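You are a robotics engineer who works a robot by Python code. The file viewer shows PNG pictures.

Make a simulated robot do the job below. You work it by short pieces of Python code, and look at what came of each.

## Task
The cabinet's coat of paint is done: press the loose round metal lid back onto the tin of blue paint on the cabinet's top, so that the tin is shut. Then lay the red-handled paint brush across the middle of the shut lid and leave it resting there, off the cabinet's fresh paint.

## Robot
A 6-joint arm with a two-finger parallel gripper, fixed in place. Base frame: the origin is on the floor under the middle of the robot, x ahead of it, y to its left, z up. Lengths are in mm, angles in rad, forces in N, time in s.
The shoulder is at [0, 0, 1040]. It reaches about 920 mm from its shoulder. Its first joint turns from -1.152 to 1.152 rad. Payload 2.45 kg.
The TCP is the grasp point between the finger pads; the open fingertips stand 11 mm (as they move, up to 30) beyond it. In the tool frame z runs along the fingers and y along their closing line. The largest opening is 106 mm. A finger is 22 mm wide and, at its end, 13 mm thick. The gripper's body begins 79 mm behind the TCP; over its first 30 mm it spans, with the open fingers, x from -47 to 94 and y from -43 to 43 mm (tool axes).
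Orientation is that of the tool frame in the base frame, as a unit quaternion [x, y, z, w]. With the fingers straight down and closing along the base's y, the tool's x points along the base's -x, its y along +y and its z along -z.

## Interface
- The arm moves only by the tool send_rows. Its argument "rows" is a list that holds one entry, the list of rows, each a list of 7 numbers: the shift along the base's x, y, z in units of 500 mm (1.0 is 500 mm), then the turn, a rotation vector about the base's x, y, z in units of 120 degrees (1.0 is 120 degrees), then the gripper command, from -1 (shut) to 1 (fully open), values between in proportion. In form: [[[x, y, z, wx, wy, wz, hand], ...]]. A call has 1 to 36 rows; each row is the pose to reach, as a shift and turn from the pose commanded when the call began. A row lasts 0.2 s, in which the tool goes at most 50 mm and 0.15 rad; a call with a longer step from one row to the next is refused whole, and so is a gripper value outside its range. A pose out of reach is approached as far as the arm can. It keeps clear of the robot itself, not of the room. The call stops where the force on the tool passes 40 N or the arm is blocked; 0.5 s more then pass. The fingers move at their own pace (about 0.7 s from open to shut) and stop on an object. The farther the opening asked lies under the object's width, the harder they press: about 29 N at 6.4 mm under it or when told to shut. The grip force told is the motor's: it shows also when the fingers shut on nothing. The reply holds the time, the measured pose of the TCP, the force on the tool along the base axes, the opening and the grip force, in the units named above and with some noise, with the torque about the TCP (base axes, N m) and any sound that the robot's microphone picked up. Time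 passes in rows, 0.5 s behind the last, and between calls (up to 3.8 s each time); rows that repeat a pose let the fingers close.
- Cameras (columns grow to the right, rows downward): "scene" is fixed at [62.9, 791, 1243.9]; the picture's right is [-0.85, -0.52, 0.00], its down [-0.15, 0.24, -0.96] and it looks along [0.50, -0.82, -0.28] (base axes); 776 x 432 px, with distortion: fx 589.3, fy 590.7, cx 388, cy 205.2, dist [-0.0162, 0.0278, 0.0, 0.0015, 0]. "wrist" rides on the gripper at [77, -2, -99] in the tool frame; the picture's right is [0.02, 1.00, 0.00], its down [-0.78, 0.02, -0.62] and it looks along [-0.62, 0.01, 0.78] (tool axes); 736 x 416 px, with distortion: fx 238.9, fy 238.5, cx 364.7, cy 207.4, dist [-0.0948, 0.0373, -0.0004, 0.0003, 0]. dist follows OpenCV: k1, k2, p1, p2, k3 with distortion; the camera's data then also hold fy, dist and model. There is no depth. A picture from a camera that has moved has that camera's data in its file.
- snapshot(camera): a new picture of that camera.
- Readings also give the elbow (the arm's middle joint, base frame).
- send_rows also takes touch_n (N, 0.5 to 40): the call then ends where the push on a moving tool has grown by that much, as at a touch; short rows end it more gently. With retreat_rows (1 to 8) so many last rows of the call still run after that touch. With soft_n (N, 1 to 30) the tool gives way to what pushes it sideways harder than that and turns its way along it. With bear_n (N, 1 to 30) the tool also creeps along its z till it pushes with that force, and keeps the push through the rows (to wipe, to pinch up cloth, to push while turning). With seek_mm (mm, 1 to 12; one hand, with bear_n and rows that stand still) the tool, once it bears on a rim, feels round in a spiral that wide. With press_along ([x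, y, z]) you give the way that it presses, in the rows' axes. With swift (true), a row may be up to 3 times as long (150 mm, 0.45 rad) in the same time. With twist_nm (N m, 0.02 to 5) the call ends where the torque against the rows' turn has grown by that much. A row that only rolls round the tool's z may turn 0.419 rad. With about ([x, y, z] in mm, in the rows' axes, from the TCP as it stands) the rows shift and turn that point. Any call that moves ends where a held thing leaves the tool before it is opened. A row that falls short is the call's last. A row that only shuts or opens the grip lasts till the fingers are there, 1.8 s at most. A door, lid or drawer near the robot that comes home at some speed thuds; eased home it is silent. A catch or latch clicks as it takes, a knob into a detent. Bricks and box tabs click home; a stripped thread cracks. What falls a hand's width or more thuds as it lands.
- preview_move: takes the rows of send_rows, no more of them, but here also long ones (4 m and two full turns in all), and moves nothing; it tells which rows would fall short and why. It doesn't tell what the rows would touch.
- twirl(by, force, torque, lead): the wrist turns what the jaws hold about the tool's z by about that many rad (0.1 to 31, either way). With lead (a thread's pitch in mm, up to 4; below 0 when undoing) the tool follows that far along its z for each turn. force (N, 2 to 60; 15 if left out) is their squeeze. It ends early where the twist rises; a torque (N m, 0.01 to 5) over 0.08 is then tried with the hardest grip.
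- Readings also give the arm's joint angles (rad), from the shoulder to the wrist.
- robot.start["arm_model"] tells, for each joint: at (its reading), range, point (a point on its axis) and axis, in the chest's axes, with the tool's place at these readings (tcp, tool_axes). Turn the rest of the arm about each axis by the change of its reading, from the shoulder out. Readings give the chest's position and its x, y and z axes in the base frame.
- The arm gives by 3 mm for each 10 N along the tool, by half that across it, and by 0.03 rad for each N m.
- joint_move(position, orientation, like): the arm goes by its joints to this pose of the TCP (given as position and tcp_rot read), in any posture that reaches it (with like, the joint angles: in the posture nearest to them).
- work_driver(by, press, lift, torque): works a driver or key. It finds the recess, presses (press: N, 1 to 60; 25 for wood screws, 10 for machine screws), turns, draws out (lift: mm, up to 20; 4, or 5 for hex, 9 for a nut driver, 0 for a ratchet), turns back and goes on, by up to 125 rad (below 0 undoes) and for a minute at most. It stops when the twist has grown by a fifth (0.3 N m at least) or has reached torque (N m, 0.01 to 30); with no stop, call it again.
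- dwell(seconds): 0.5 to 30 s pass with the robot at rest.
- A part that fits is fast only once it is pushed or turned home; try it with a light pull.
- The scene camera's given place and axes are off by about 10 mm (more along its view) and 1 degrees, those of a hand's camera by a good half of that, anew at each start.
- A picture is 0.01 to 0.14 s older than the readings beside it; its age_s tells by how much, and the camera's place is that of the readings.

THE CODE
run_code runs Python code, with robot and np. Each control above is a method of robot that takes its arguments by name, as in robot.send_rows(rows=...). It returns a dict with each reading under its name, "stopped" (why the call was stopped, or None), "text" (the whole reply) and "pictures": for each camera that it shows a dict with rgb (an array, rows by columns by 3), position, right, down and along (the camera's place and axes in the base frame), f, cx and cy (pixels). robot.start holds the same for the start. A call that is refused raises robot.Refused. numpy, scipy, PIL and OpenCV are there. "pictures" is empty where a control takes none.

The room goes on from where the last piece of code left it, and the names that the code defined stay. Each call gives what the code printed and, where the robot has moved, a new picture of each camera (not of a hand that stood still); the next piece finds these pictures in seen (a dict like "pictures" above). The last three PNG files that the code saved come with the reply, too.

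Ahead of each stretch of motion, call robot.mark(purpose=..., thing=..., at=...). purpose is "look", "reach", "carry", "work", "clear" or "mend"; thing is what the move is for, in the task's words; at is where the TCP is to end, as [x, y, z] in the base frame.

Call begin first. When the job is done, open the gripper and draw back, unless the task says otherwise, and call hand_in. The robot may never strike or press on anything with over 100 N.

Request:
begin()

```text
The code runs in /workdir/runs/start0.
t: 0.0
position: [302.5, -26.6, 1174.4]
tcp_rot: [-0.002, 1.0, 0.0, 0.001]
force: [0.2, 0.8, 0.4]
wrist_torque: [0.02, 0.01, -0.03]
grip_width: 105.9
grip_force: 0.0
joint angles: [0.091, -0.258, 0.0, 1.368, 0.002, 1.569, -0.093]
elbow: [-77.8, 7.7, 1343.0]
chest position: [0.0, -0.6, 1041.1]
chest axes: [[1.0, 0.0004, 0.0], [-0.0004, 1.0, 0.0], [0.0, 0.0, 1.0]]
at 0 s; pictures: scene, wrist
```

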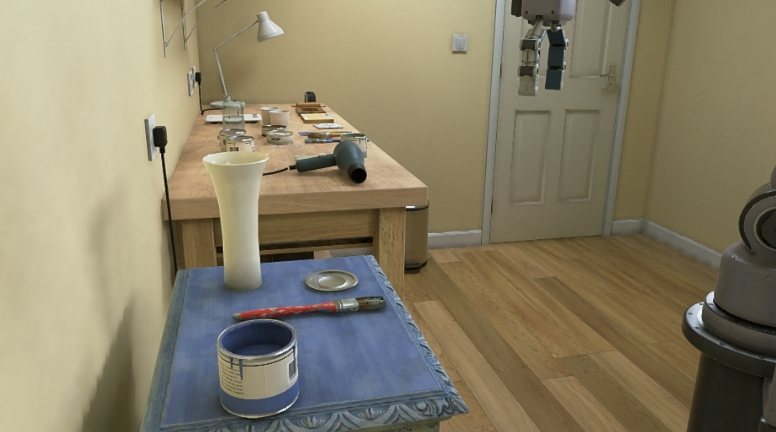

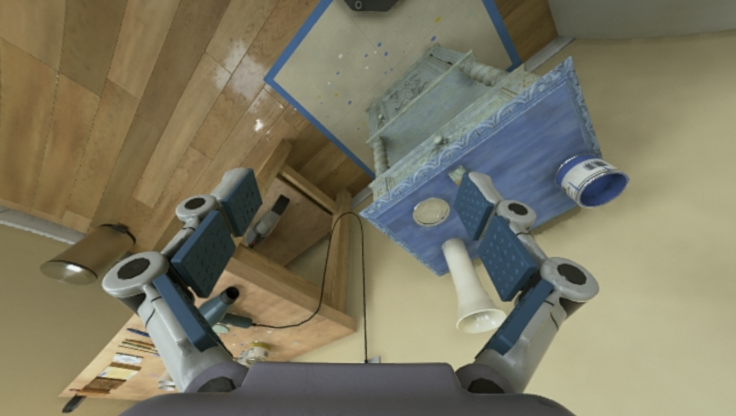

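```python
import cv2, numpy as np
from PIL import Image
s=robot.start
print(s.keys())
for k,v in s.items():
    if k not in('pictures','text'): print(k,v)
P0=s['pictures']
for c,p in P0.items():
    print(c,{k:v for k,v in p.items() if k!='rgb'})
def crop(p,box,sc,name):
    im=Image.fromarray(p['rgb']).crop(box); im=im.resize((im.width*sc,im.height*sc),Image.BICUBIC); im.save(name)
crop(P0['scene'],(130,220,480,432),4,'a.png')
crop(P0['wrist'],(350,40,660,340),4,'b.png')
```

```text
dict_keys(['stopped', 'text', 't', 'position', 'tcp_rot', 'force', 'wrist_torque', 'grip_width', 'grip_force', 'joint angles', 'elbow', 'chest position', 'chest axes', 'pictures', 'arm_model'])
stopped None
t 0.0
position [302.5, -26.6, 1174.4]
tcp_rot [-0.002, 1.0, 0.0, 0.001]
force [0.2, 0.8, 0.4]
wrist_torque [0.02, 0.01, -0.03]
grip_width 105.9
grip_force 0.0
joint angles [0.091, -0.258, 0.0, 1.368, 0.002, 1.569, -0.093]
elbow [-77.8, 7.7, 1343.0]
chest position [0.0, -0.6, 1041.1]
chest axes [[1.0, 0.0004, 0.0], [-0.0004, 1.0, 0.0], [0.0, 0.0, 1.0]]
arm_model {'at': [0.09128, -0.25796, 0.0, 1.36781, 0.00157, 1.56923, -0.09198], 'range': [[-1.11701, 1.11701], [-0.90757, 1.46608], [0.0, 0.0], [0.48869, 2.9147], [-2.86234, 2.86234], [-2.00713, 2.00713], [-3.00197, 3.00197]], 'point': [[0.0, 0.0, -115.0], [0.0, 0.0, 0.0], [-23.8, 2.2, 90.5], [-79.3, 7.3, 301.7], [201.6, -18.5, 359.7], [301.2, -27.6, 359.7], [301.3, -27.5, 295.7]], 'axis': [[0.0, 0.0, -1.0], [0.0, 0.0, 0.0], [0.0, 0.0, 0.0], [0.0, 0.0, 0.0], [0.9958, -0.0911, 0.0], [0.0911, 0.9958, 0.0015], [0.0018, 0.0014, -1.0]], 'slides': [False, False, False, False, False, False, False], 'tcp': [301.6, -27.2, 133.7], 'tool_axes': [[-1.0, -0.0007, -0.0018], [-0.0007, 1.0, 0.0014], [0.0018, 0.0014, -1.0]]}
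scene {'position': array([  62.9,  791. , 1243.9]), 'right': array([-0.8543, -0.5197,  0.    ]), 'down': array([-0.1456,  0.2392, -0.96  ]), 'along': array([ 0.4989, -0.8201, -0.28  ]), 'f': 589.3, 'cx': 388.0, 'cy': 205.2, 'fy': 590.7, 'dist': array([-0.0162,  0.0278,  0.    ,  0.0015,  0.    ]), 'model': 'radial', 'age_s': 0.106}
wrist {'position': array([ 224.2,  -28.2, 1272.1]), 'right': array([-0.0225,  0.9997,  0.0024]), 'down': array([0.783 , 0.0161, 0.6218]), 'along': array([ 0.6217,  0.0159, -0.7832]), 'f': 238.9, 'cx': 364.7, 'cy': 207.4, 'fy': 238.5, 'dist': array([-0.0948,  0.0373, -0.0004,  0.0003,  0.    ]), 'model': 'radial', 'age_s': 0.039}
at 0 s; pictures: a.png, b.png
```

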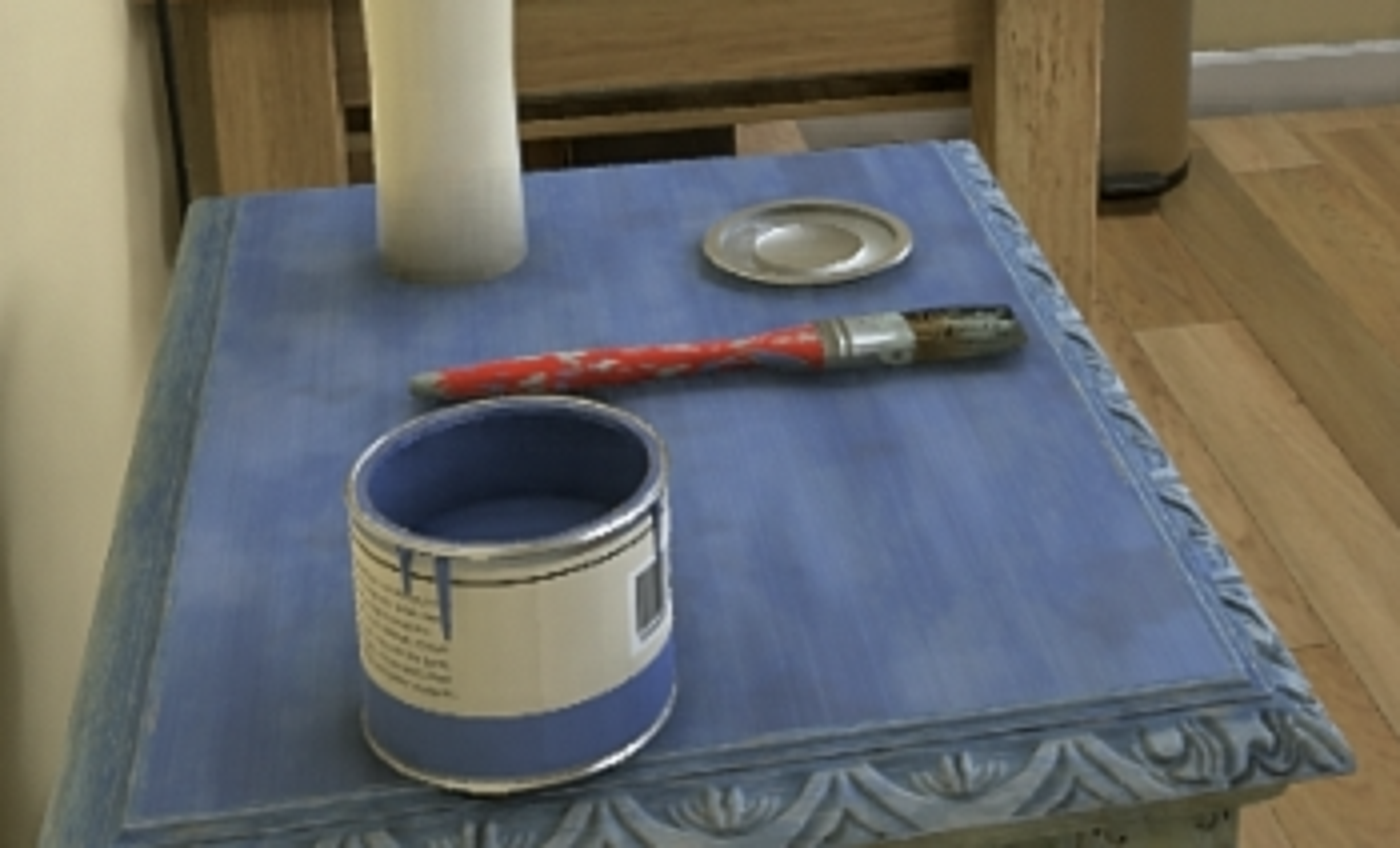

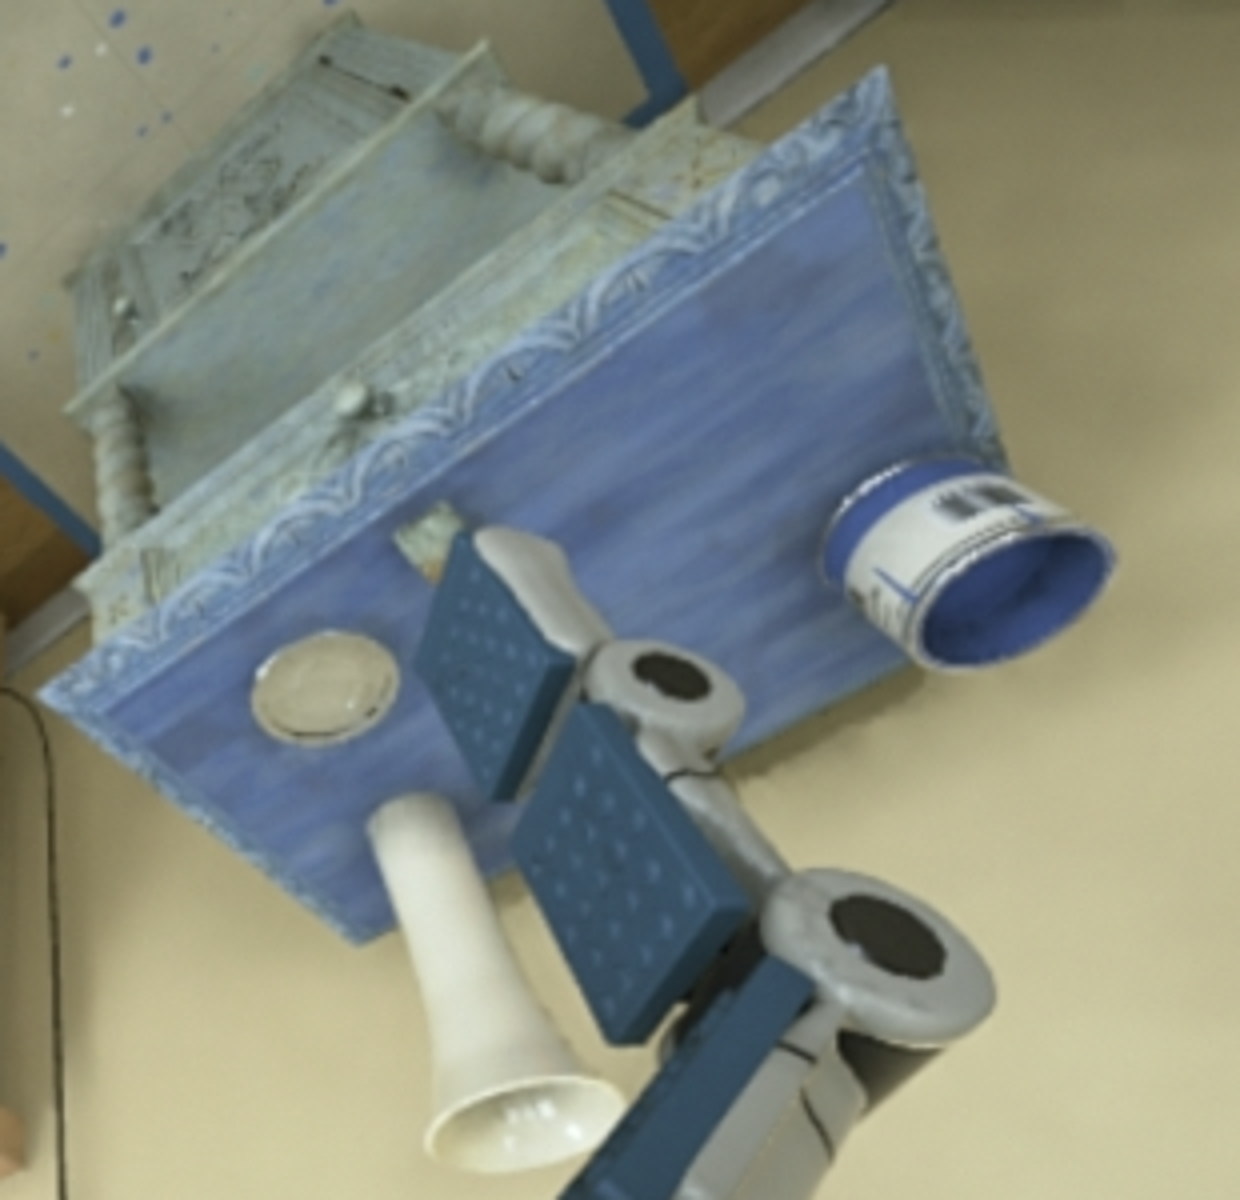

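```python
from scipy.spatial.transform import Rotation as Rot
from scipy.optimize import least_squares
def K(p): return np.array([[p['f'],0,p['cx']],[0,p['fy'],p['cy']],[0,0,1.]])
def Rm(p): return np.array([p['right'],p['down'],p['along']],float)
def ray(p,uv):
    n=cv2.undistortPointsIter(np.array([[uv]],float),K(p),np.array(p['dist'],float),None,None,(3,50,1e-9))[0,0]
    d=Rm(p).T@np.array([n[0],n[1],1]); return np.array(p['position'],float),d/np.linalg.norm(d)
def proj(p,X):
    X=np.atleast_2d(np.array(X,float)); Xc=(X-p['position'])@Rm(p).T
    return cv2.projectPoints(Xc,np.zeros(3),np.zeros(3),K(p),np.array(p['dist'],float))[0][:,0]
def onz(p,uv,z):
    o,d=ray(p,uv); return o+d*(z-o[2])/d[2]
def tri(*obs):
    A=np.zeros((3,3));b=np.zeros(3);rs=[ray(p,uv) for p,uv in obs]
    for o,d in rs:
        M=np.eye(3)-np.outer(d,d);A+=M;b+=M@o
    X=np.linalg.solve(A,b)
    return X.round(1),[round(np.linalg.norm(np.cross(X-o,d)),1) for o,d in rs]
S=P0['scene'];W=P0['wrist']
sa=lambda x,y:(130+(x+.5)/4-.5,220+(y+.5)/4-.5)
wb=lambda x,y:(350+(x+.5)/4-.5,40+(y+.5)/4-.5)
for n,a,b in [('lid',sa(808,241),wb(325,688)),('tinrim',sa(508,474),wb(1015,598)),('corner near front',sa(1355,768),wb(884,66)),('corner far front',sa(972,142),wb(38,692)),('corner far back',sa(192,201),wb(360,945)),('inner corner',sa(1250,682),wb(862,168)),('vase top',(236,158),wb(527,1123)),('brush tip',sa(1020,325),wb(420,522))]:
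    print(n,tri((S,a),(W,b)))
```

```text
lid (array([558.6, 127. , 878. ]), [np.float64(10.2), np.float64(10.2)])
tinrim (array([445. , 405.3, 944.5]), [np.float64(8.8), np.float64(8.8)])
corner near front (array([258.5, 290.5, 861.5]), [np.float64(9.5), np.float64(9.5)])
corner far front (array([582.6, -29.5, 860.2]), [np.float64(12.8), np.float64(12.8)])
corner far back (array([812.1, 207.8, 866.2]), [np.float64(10.8), np.float64(10.8)])
inner corner (array([290.3, 290.6, 876. ]), [np.float64(8.9), np.float64(8.9)])
vase top (array([ 665.6,  206.7, 1069.2]), [np.float64(7.1), np.float64(7.1)])
brush tip (array([450.2, 150.6, 881.9]), [np.float64(8.4), np.float64(8.4)])
at 0 s; pictures: none, as the robot has not moved
```

```python
def snap(c,n=6):
    ps=[robot.snapshot(camera=c)['pictures'][c] for _ in range(n)]
    p=dict(ps[-1]); p['rgb']=np.mean([q['rgb'].astype(float) for q in ps],0).round().astype(np.uint8)
    for k in('position','right','down','along'): p[k]=np.mean([q[k] for q in ps],0)
    return p
r=robot.snapshot(camera='wrist'); print({k:v for k,v in r.items() if k!='pictures'})
S0=snap('scene');W0=snap('wrist')
def crop(p,box,sc,name,pts=None,gam=1):
    a=p['rgb']
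    if gam!=1: a=(255*(a/255.)**gam).astype(np.uint8)
    im=Image.fromarray(a).crop(box); im=np.array(im.resize((im.width*sc,im.height*sc),Image.BICUBIC))
    if pts is not None:
        cols=[(255,0,0),(0,255,0),(255,255,0),(255,0,255),(0,255,255)]
        for i,pp in enumerate(pts):
            for u,v in np.atleast_2d(pp):
                cv2.circle(im,(int(round((u-box[0]+.5)*sc-.5)),int(round((v-box[1]+.5)*sc-.5))),2,cols[i%5],-1)
    Image.fromarray(im).save(name)
crop(S0,(290,255,400,325),12,'a.png')
crop(S0,(490,0,600,110),9,'b.png')
crop(W0,(160,150,570,320),4,'c.png')
```

```text
{'stopped': None, 'text': 'taken', 'taken': ''}
at 0 s; pictures: a.png, b.png, c.png
```

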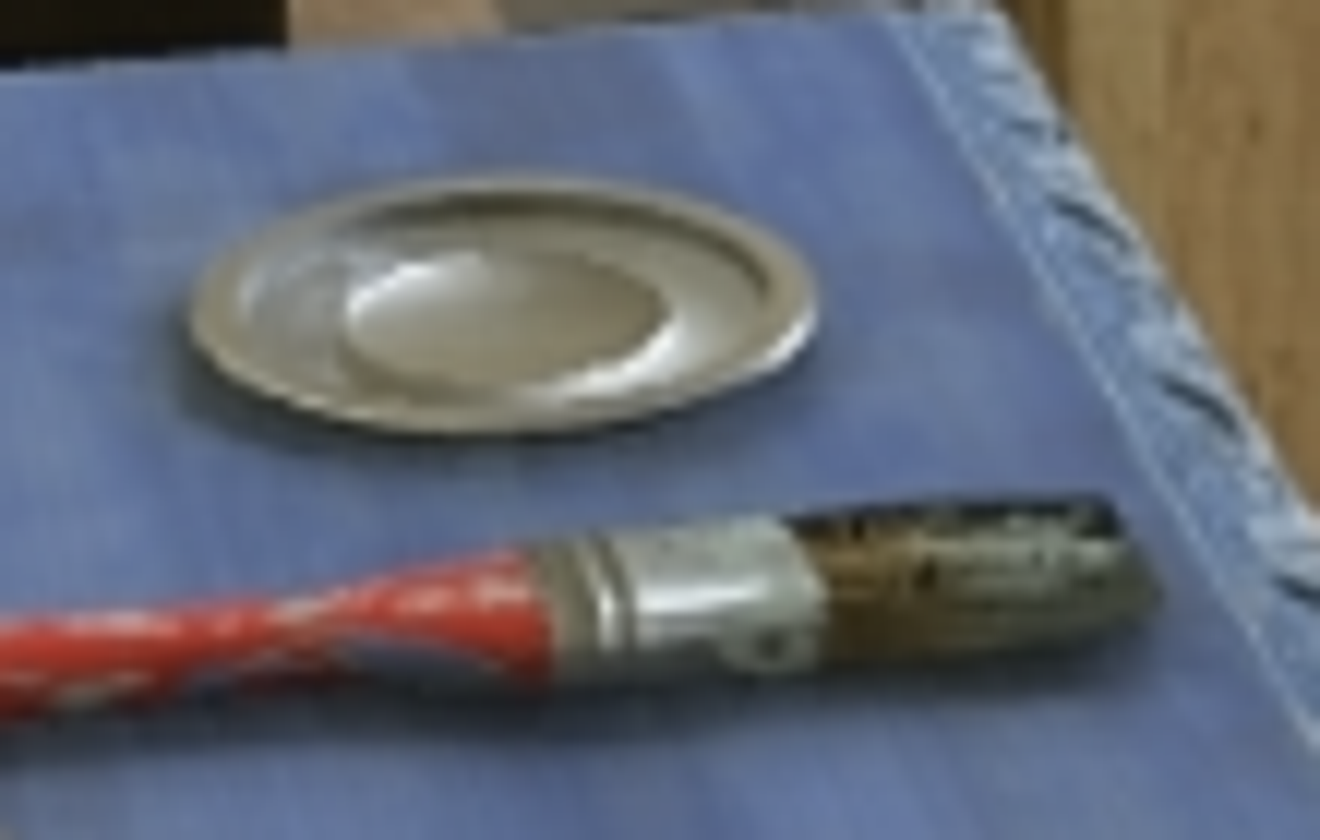

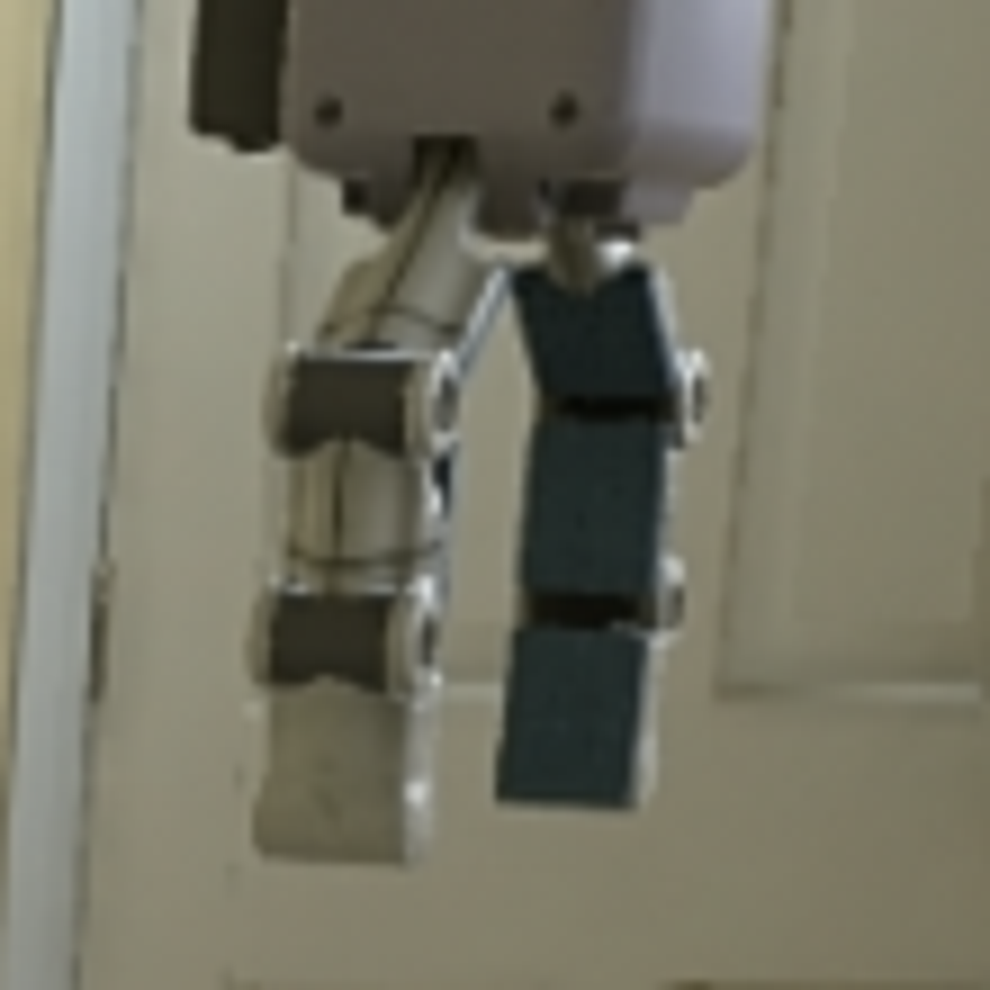

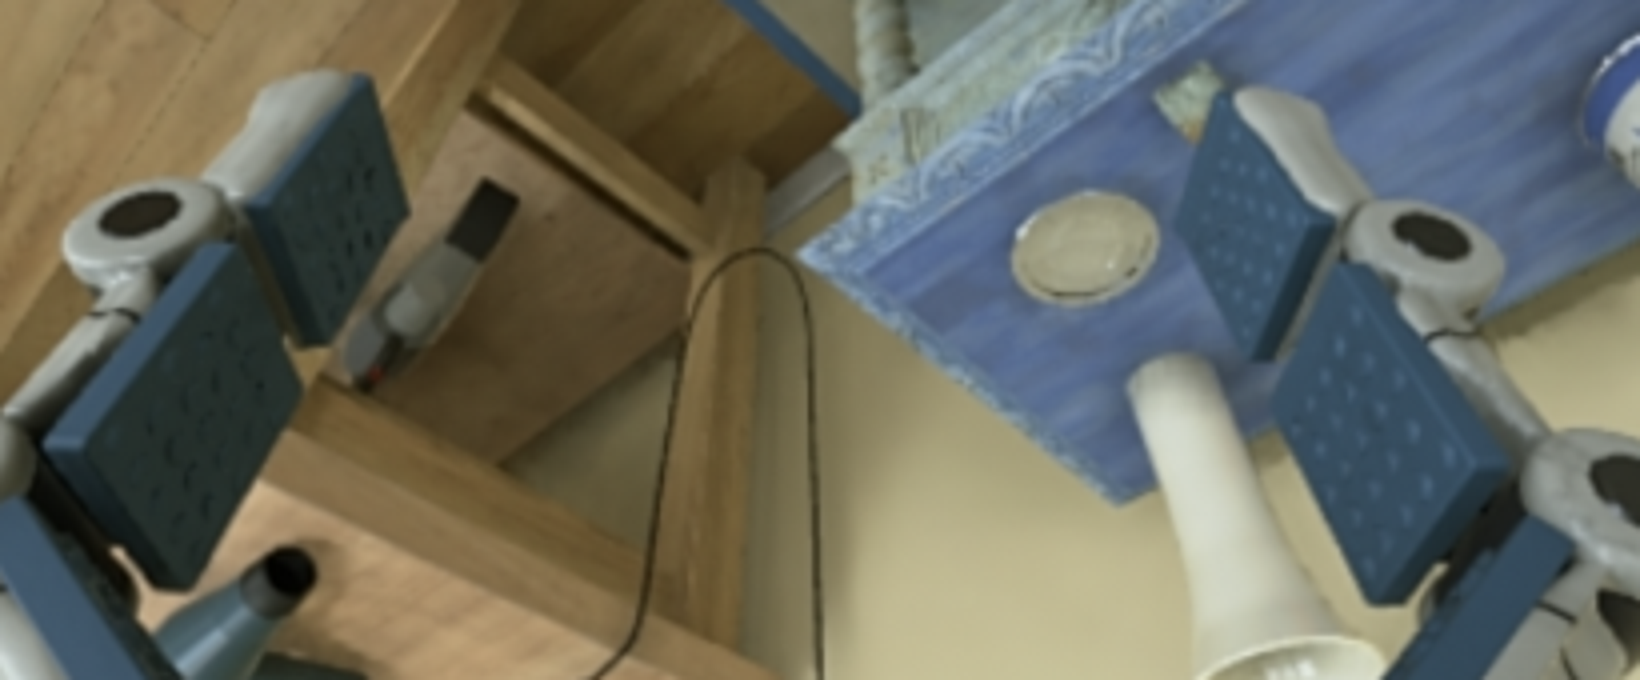

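```python
cur={'p':np.array(s['position']),'R':Rot.from_quat(s['tcp_rot'])}
def un(box,sc): return lambda x,y:(box[0]+(x+.5)/sc-.5,box[1]+(y+.5)/sc-.5)
u=un((160,150),4)
tips=np.array([[11,-53,11],[-11,-53,11],[11,53,11],[-11,53,11.]])
tipuv=np.array([u(367,76),u(409,212),u(1219,94),u(1173,222)])
Xw=cur['p']+cur['R'].apply(tips)
print(proj(W0,Xw).round(1),tipuv)
u=un((490,0),9)
print(proj(S0,Xw).round(1),u(634,808),u(497,800))
print(cur['R'].inv().apply(W0['position']-cur['p']),cur['R'].inv().apply(Rm(W0)))
for n,uv in [('handle end',sa(410,386)),('ferrule start',sa(820,345)),('bristle start',sa(908,337)),('tip',sa(1020,325))]: print(n,onz(S0,uv,890))
def Rdown(yaw): return Rot.from_euler('z',yaw,degrees=True)*Rot.from_quat([0,1,0,0])
def g(w): return float(np.clip(w/106*2-1,-1,1))
def mkrows(poses):
    return [[list(map(float,np.r_[(np.array(p)-cur['p'])/500,(R*cur['R'].inv()).as_rotvec()/np.radians(120),h])) for p,R,h in poses]]
def line(p1,R1,h1,h0=None,step=35,astep=.11,p0=None,R0=None,ease=True,nmin=1):
    p0=cur['p'] if p0 is None else np.array(p0,float); R0=cur['R'] if R0 is None else R0
    h0=h1 if h0 is None else h0
    p1=np.array(p1,float); rv=(R1*R0.inv()).as_rotvec()
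    n=max(nmin,int(np.ceil(max(np.linalg.norm(p1-p0)/step,np.linalg.norm(rv)/astep))))
    out=[]
    for i in range(1,n+1):
        t=i/n
        if ease: t=.5*t+.5*(3*t*t-2*t**3)
        out.append((p0+(p1-p0)*t,Rot.from_rotvec(rv*t)*R0,h0+(h1-h0)*t))
    return out
for tgt,yaw in [((555,125,900),43),((445,405,960),43),((520,220,890),43)]:
    print(robot.preview_move(rows=mkrows(line(tgt,Rdown(yaw),1)))['text'])
```

```text
[[265.8 178.5]
 [274.4 210.2]
 [461.8 181.3]
 [452.1 212.5]] [[251.375 168.625]
 [261.875 202.625]
 [464.375 173.125]
 [452.875 205.125]]
[[566.   91.2]
 [550.9  90.4]
 [544.1  97.8]
 [527.6  96.9]] (560.0, 89.33333333333333) (544.7777777777778, 88.44444444444444)
[ 78.11021795  -1.28717956 -97.85641022] [[ 0.0184962   0.99978199 -0.002441  ]
 [-0.78430016  0.0129654  -0.6202327 ]
 [-0.62019099  0.01341622  0.78444189]]
handle end [599.20021637 301.46146505 890.        ]
ferrule start [502.77259487 207.09247512 890.        ]
bristle start [480.79399449 186.46798216 890.        ]
tip [453.1033968  158.57761198 890.        ]
every row is in reach
every row is in reach
every row is in reach
at 0 s; pictures: scene, wrist
```

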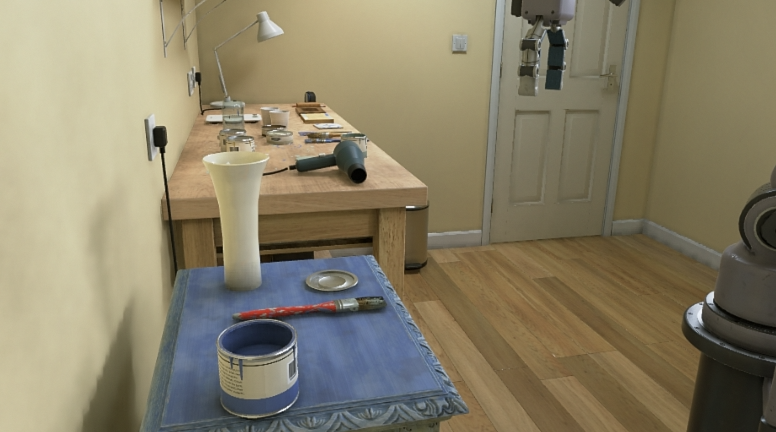

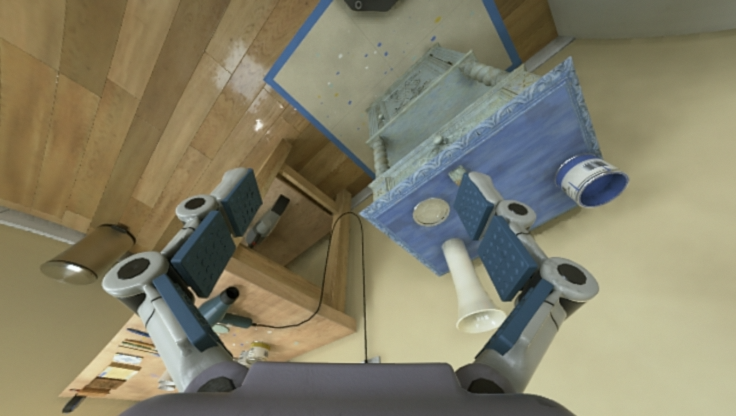

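```python
log=[]
def go(poses,**kw):
    r=robot.send_rows(rows=mkrows(poses),**kw)
    if r['stopped'] is None: cur['p']=np.array(poses[-1][0],float);cur['R']=poses[-1][1]
    else: cur['p']=np.array(r['position'],float)
    cur['h']=poses[-1][2]
    print(r['text']); log.append(r); return r
cur['R']=Rdown(0)
robot.mark(purpose='reach',thing='round metal lid',at=[556,126,895])
r=go(line((455,95,1050),Rdown(30),1))
W1=snap('wrist');S1=snap('scene');r1=r
print([robot.snapshot(camera='wrist')['pictures']['wrist']['position'] for _ in range(3)], r['pictures'].keys())
crop(W1,(200,40,736,416),3,'a.png')
```

```text
t: 1.9
position: [455.1, 94.7, 1050.1]
tcp_rot: [-0.259, 0.966, 0.002, 0.0]
force: [0.4, -0.2, -0.7]
wrist_torque: [0.02, 0.03, -0.01]
grip_width: 105.9
grip_force: 0.0
joint angles: [-0.206, 0.269, 0.0, 1.798, 0.002, 1.569, -0.318]
elbow: [83.1, 17.8, 1339.7]
joints allow a turn about the tool's z of: [3.316, -2.618]
chest position: [0.0, -0.6, 1041.1]
chest axes: [[1.0, 0.0, 0.0], [0.0, 1.0, 0.0], [0.0, 0.0, 1.0]]
[array([ 389. ,   54.7, 1148.6]), array([ 389. ,   54.7, 1148.6]), array([ 389. ,   54.7, 1148.6])] dict_keys([])
at 2 s; pictures: scene, wrist, a.png
```

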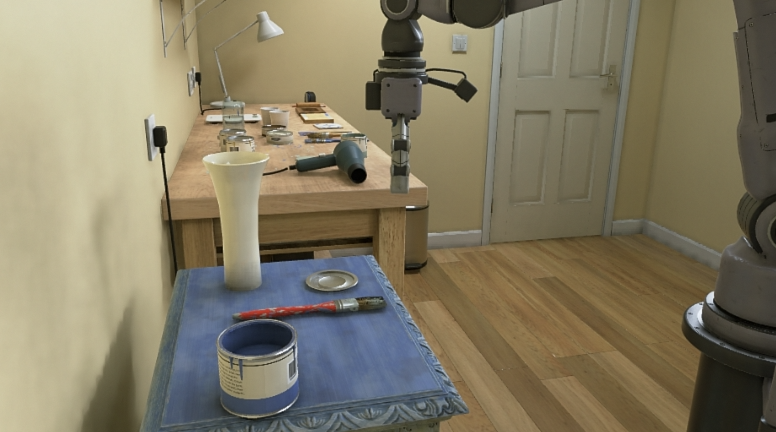

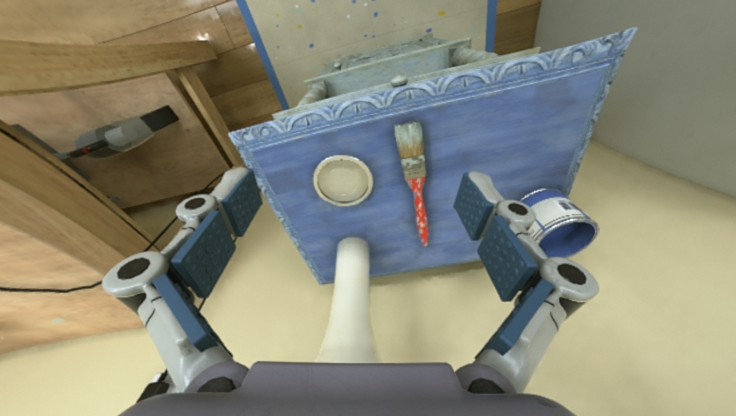

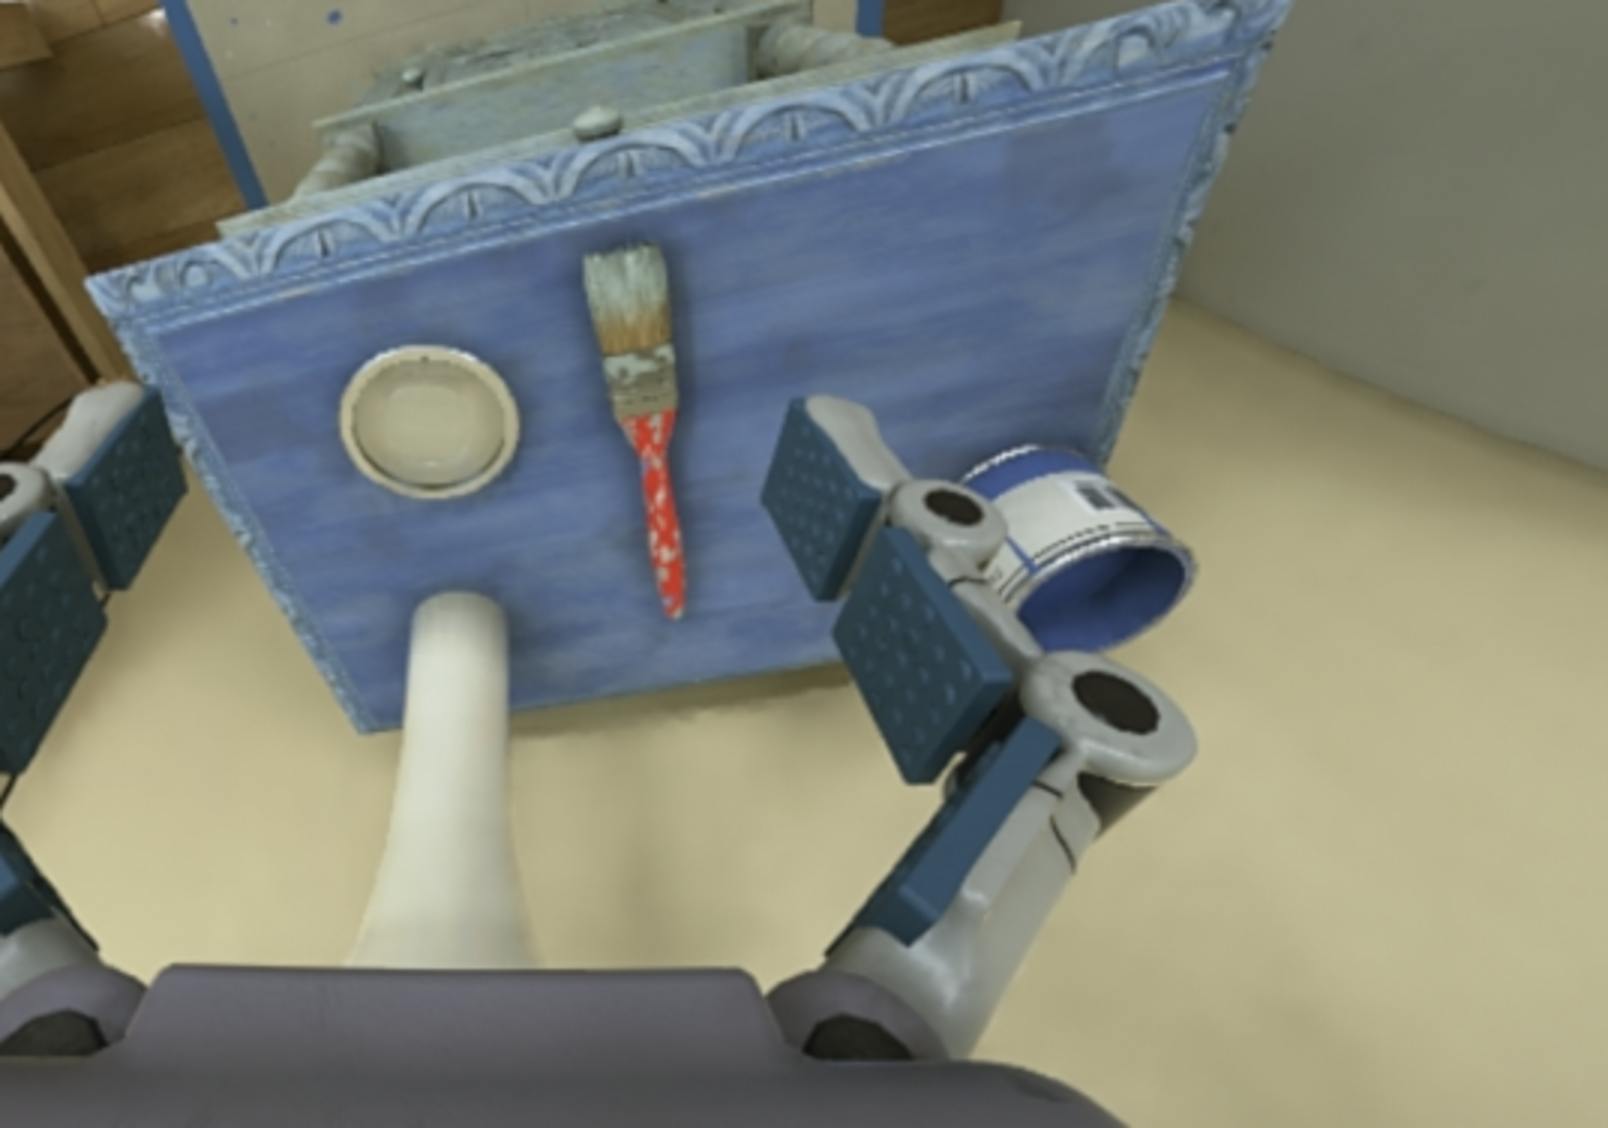

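```python
u=un((200,40),3)
for n,a,b in [('lid',u(430,421),wb(325,688)),('cff',u(86,279),wb(38,692)),('cfb',u(361,734),wb(360,945)),('inner',u(1216,84),wb(862,168)),('cnf',(637,27),wb(884,66))]:
    print(n,tri((W1,a),(W0,b)))
crop(S1,(340,40,490,210),6,'a.png')
crop(W1,(290,105,450,260),7,'b.png')
crop(W1,(470,10,660,280),5,'c.png')
```

```text
lid (array([543.8, 119. , 882.3]), [np.float64(2.3), np.float64(2.3)])
cff (array([563.6, -33. , 866.9]), [np.float64(2.4), np.float64(2.4)])
cfb (array([679.1, 155.2, 949.2]), [np.float64(1.1), np.float64(1.1)])
inner (array([283. , 293.9, 866.1]), [np.float64(0.4), np.float64(0.4)])
cnf (array([249.5, 288.4, 858.6]), [np.float64(0.5), np.float64(0.5)])
at 2 s; pictures: a.png, b.png, c.png
```

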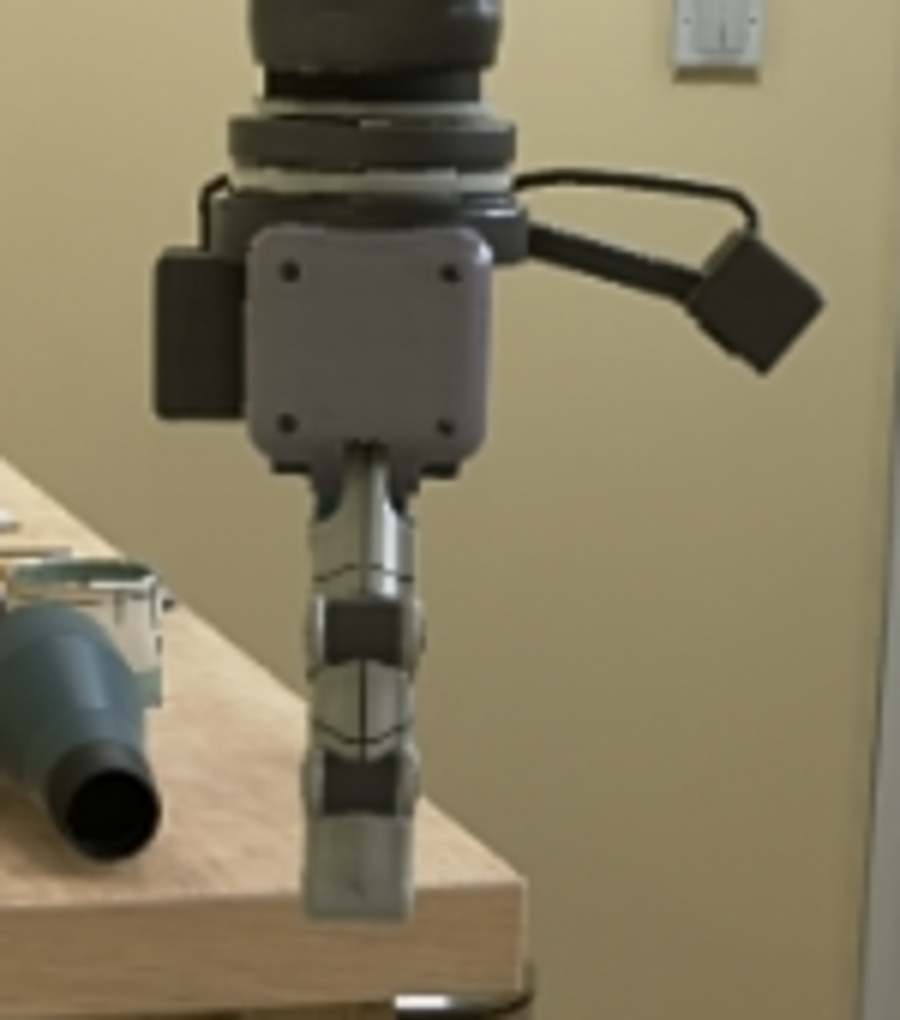

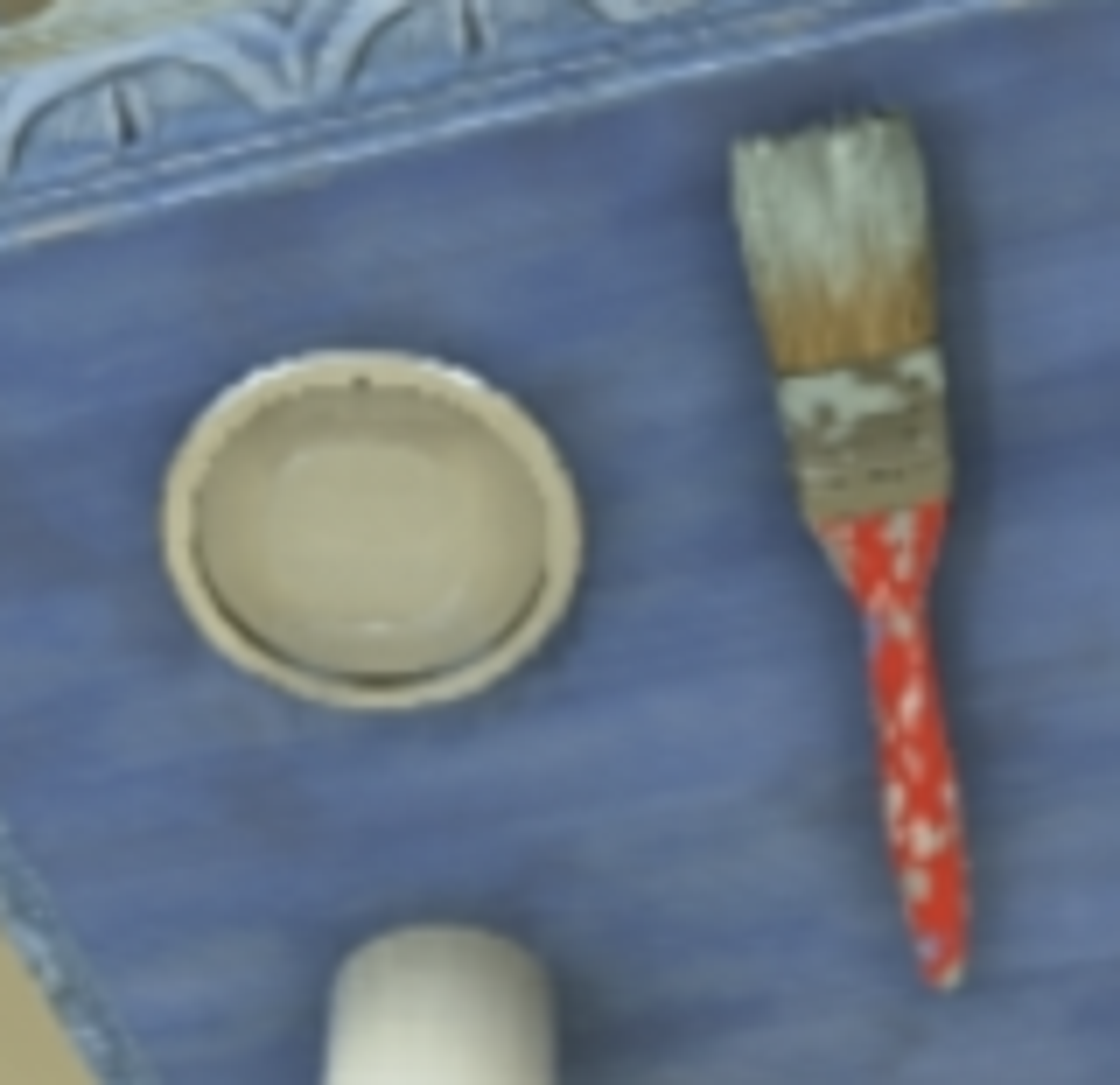

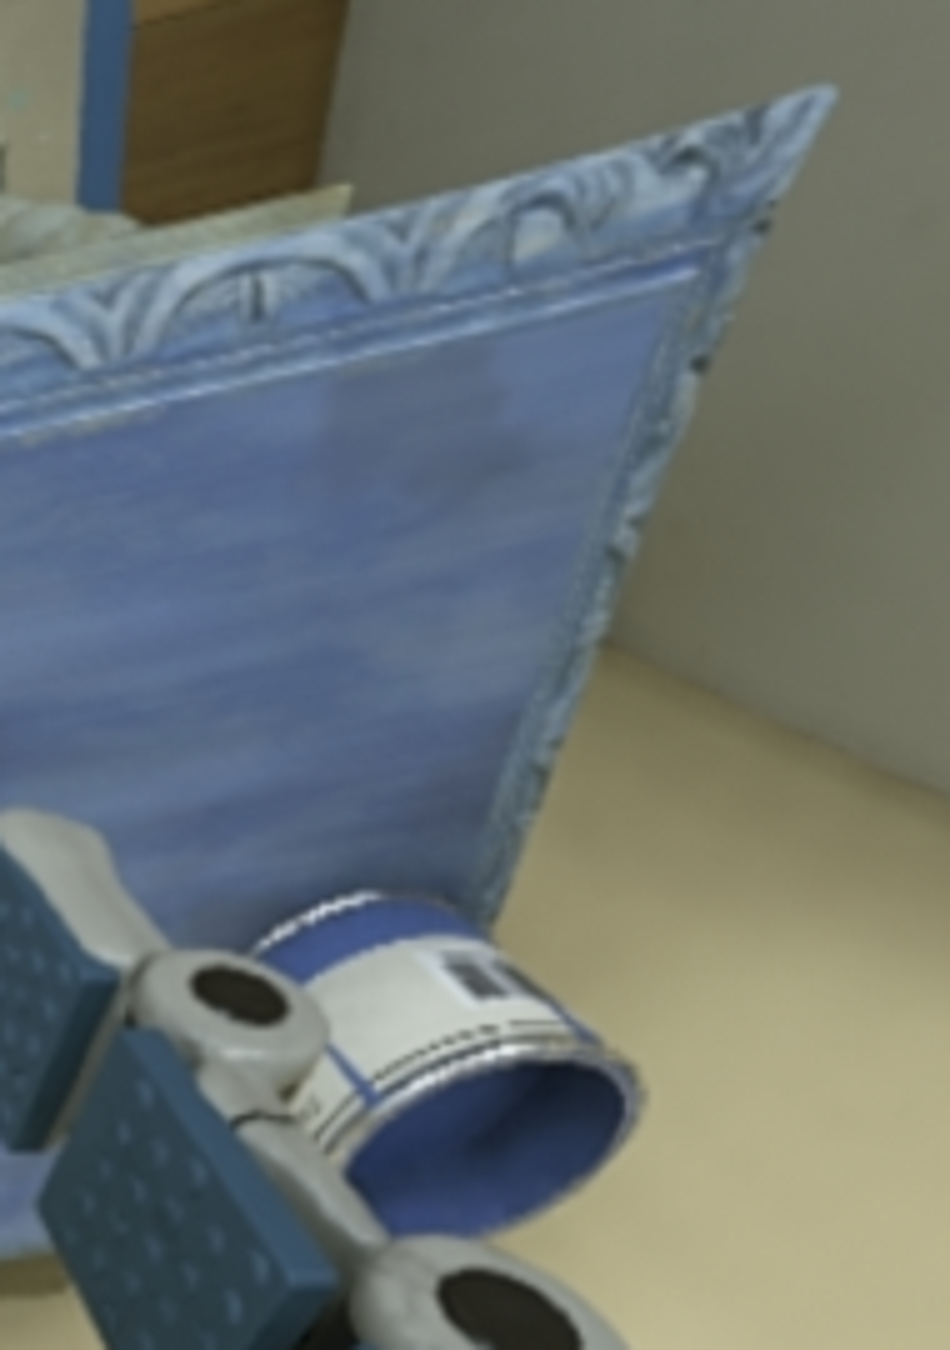

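```python
r=go(line((546,121,935),Rdown(40),g(92),h0=1,step=30))
W2=snap('wrist');S2=snap('scene');r2=r
crop(W2,(100,0,736,330),2,'a.png')
crop(S2,(260,100,420,330),5,'b.png')
```

```text
t: 3.5
position: [543.9, 120.7, 933.9]
tcp_rot: [-0.343, 0.939, 0.003, 0.0]
force: [0.4, 0.8, -0.1]
wrist_torque: [0.01, -0.01, -0.03]
grip_width: 90.8
grip_force: 0.0
joint angles: [-0.216, 0.686, 0.0, 2.007, 0.005, 1.574, -0.483]
elbow: [193.1, 40.9, 1281.9]
joints allow a turn about the tool's z of: [3.491, -2.443]
chest position: [0.0, -0.6, 1041.1]
chest axes: [[1.0, 0.0, 0.0], [0.0, 1.0, 0.0], [0.0, 0.0, 1.0]]
at 4 s; pictures: scene, wrist, a.png, b.png
```

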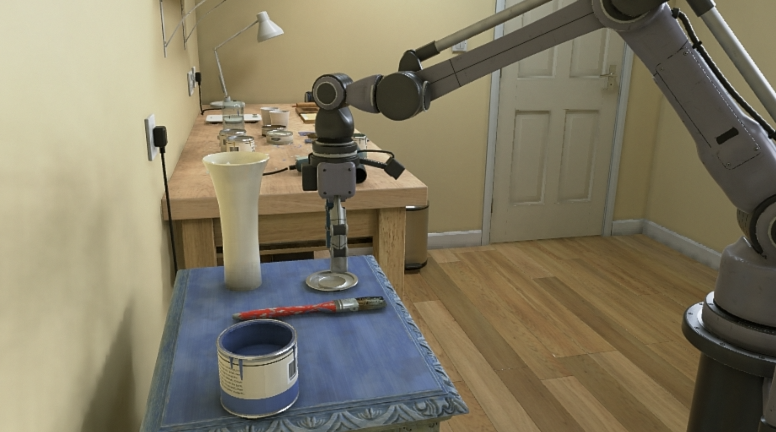

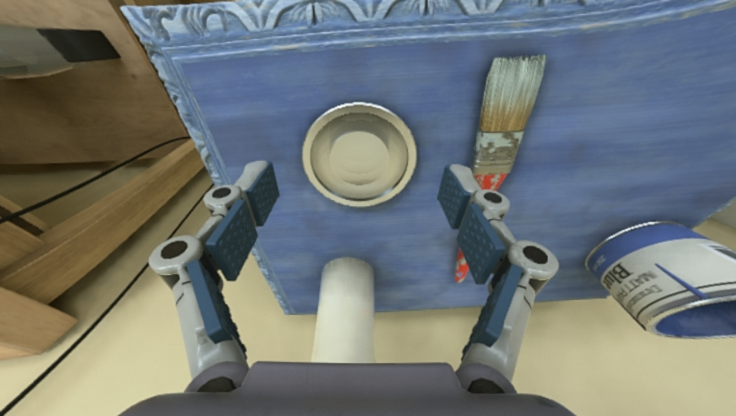

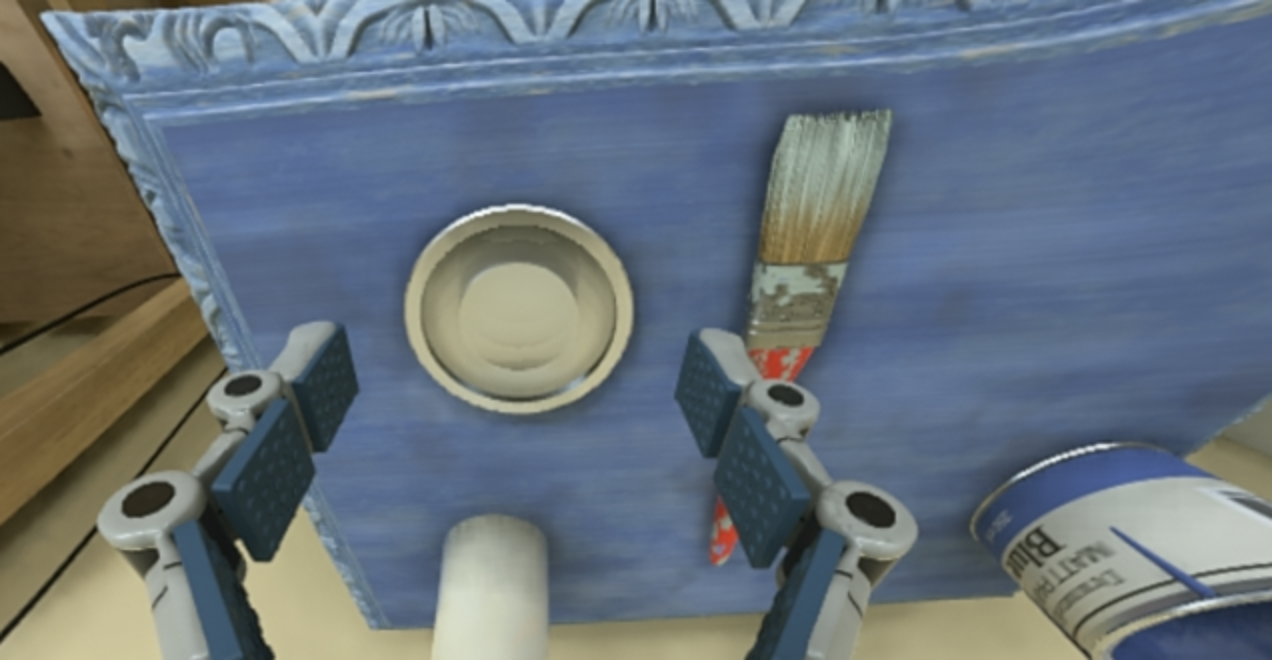

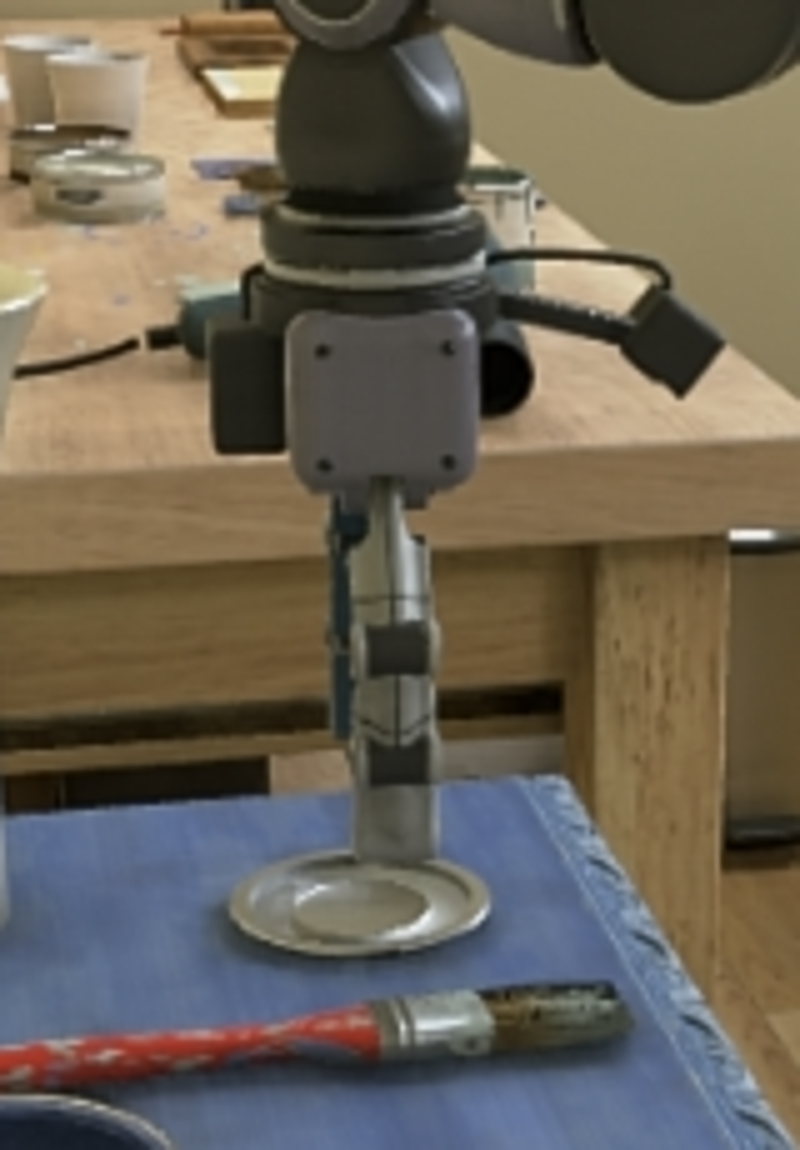

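```python
for Wi,ri in((W0,s),(W1,r1),(W2,r2)):
    R=Rot.from_quat(ri['tcp_rot']);print(R.inv().apply(Wi['position']-np.array(ri['position'])).round(2),R.inv().apply(Rm(Wi)).round(4).ravel())
def rect(p,z,c=(530,210),ang=45,half=(200,270),res=2):
    a=np.radians(ang);e1=np.array([np.cos(a),np.sin(a),0]);e2=np.array([-np.sin(a),np.cos(a),0])
    ii,jj=np.mgrid[0:2*half[0]*res,0:2*half[1]*res]
    X=np.array([c[0],c[1],z])+(ii[...,None]/res-half[0])*e1+(jj[...,None]/res-half[1])*e2
    Xc=(X-p['position'])@Rm(p).T; x=Xc[...,0]/Xc[...,2];y=Xc[...,1]/Xc[...,2];r2_=x*x+y*y;k1,k2,p1,p2,k3=p['dist']
    d=1+k1*r2_+k2*r2_**2
    U=p['f']*(x*d+2*p1*x*y+p2*(r2_+2*x*x))+p['cx'];V=p['fy']*(y*d+p1*(r2_+2*y*y)+2*p2*x*y)+p['cy']
    return cv2.remap(p['rgb'],U.astype('f4'),V.astype('f4'),cv2.INTER_CUBIC),U,V
ims=[rect(p,870,res=1.5,half=(200,270))[0] for p in(W0,W1,W2,S0)]
Image.fromarray(np.vstack([np.hstack(ims[:2]),np.hstack(ims[2:])])).save('a.png')
crop(W2,(190,90,530,290),5,'b.png')
crop(S0,(200,305,320,432),10,'c.png')
```

```text
[ 78.11  -1.29 -97.86] [ 0.0185  0.9998 -0.0024 -0.7843  0.013  -0.6202 -0.6202  0.0134  0.7844]
[ 77.14  -1.19 -98.59] [ 0.0214  0.9998  0.001  -0.7831  0.0175 -0.6217 -0.6215  0.0125  0.7834]
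[ 74.7   -1.56 -99.36] [ 2.030e-02  9.998e-01 -6.000e-04 -7.844e-01  1.560e-02 -6.202e-01
 -6.200e-01  1.300e-02  7.845e-01]
at 4 s; pictures: a.png, b.png, c.png
```

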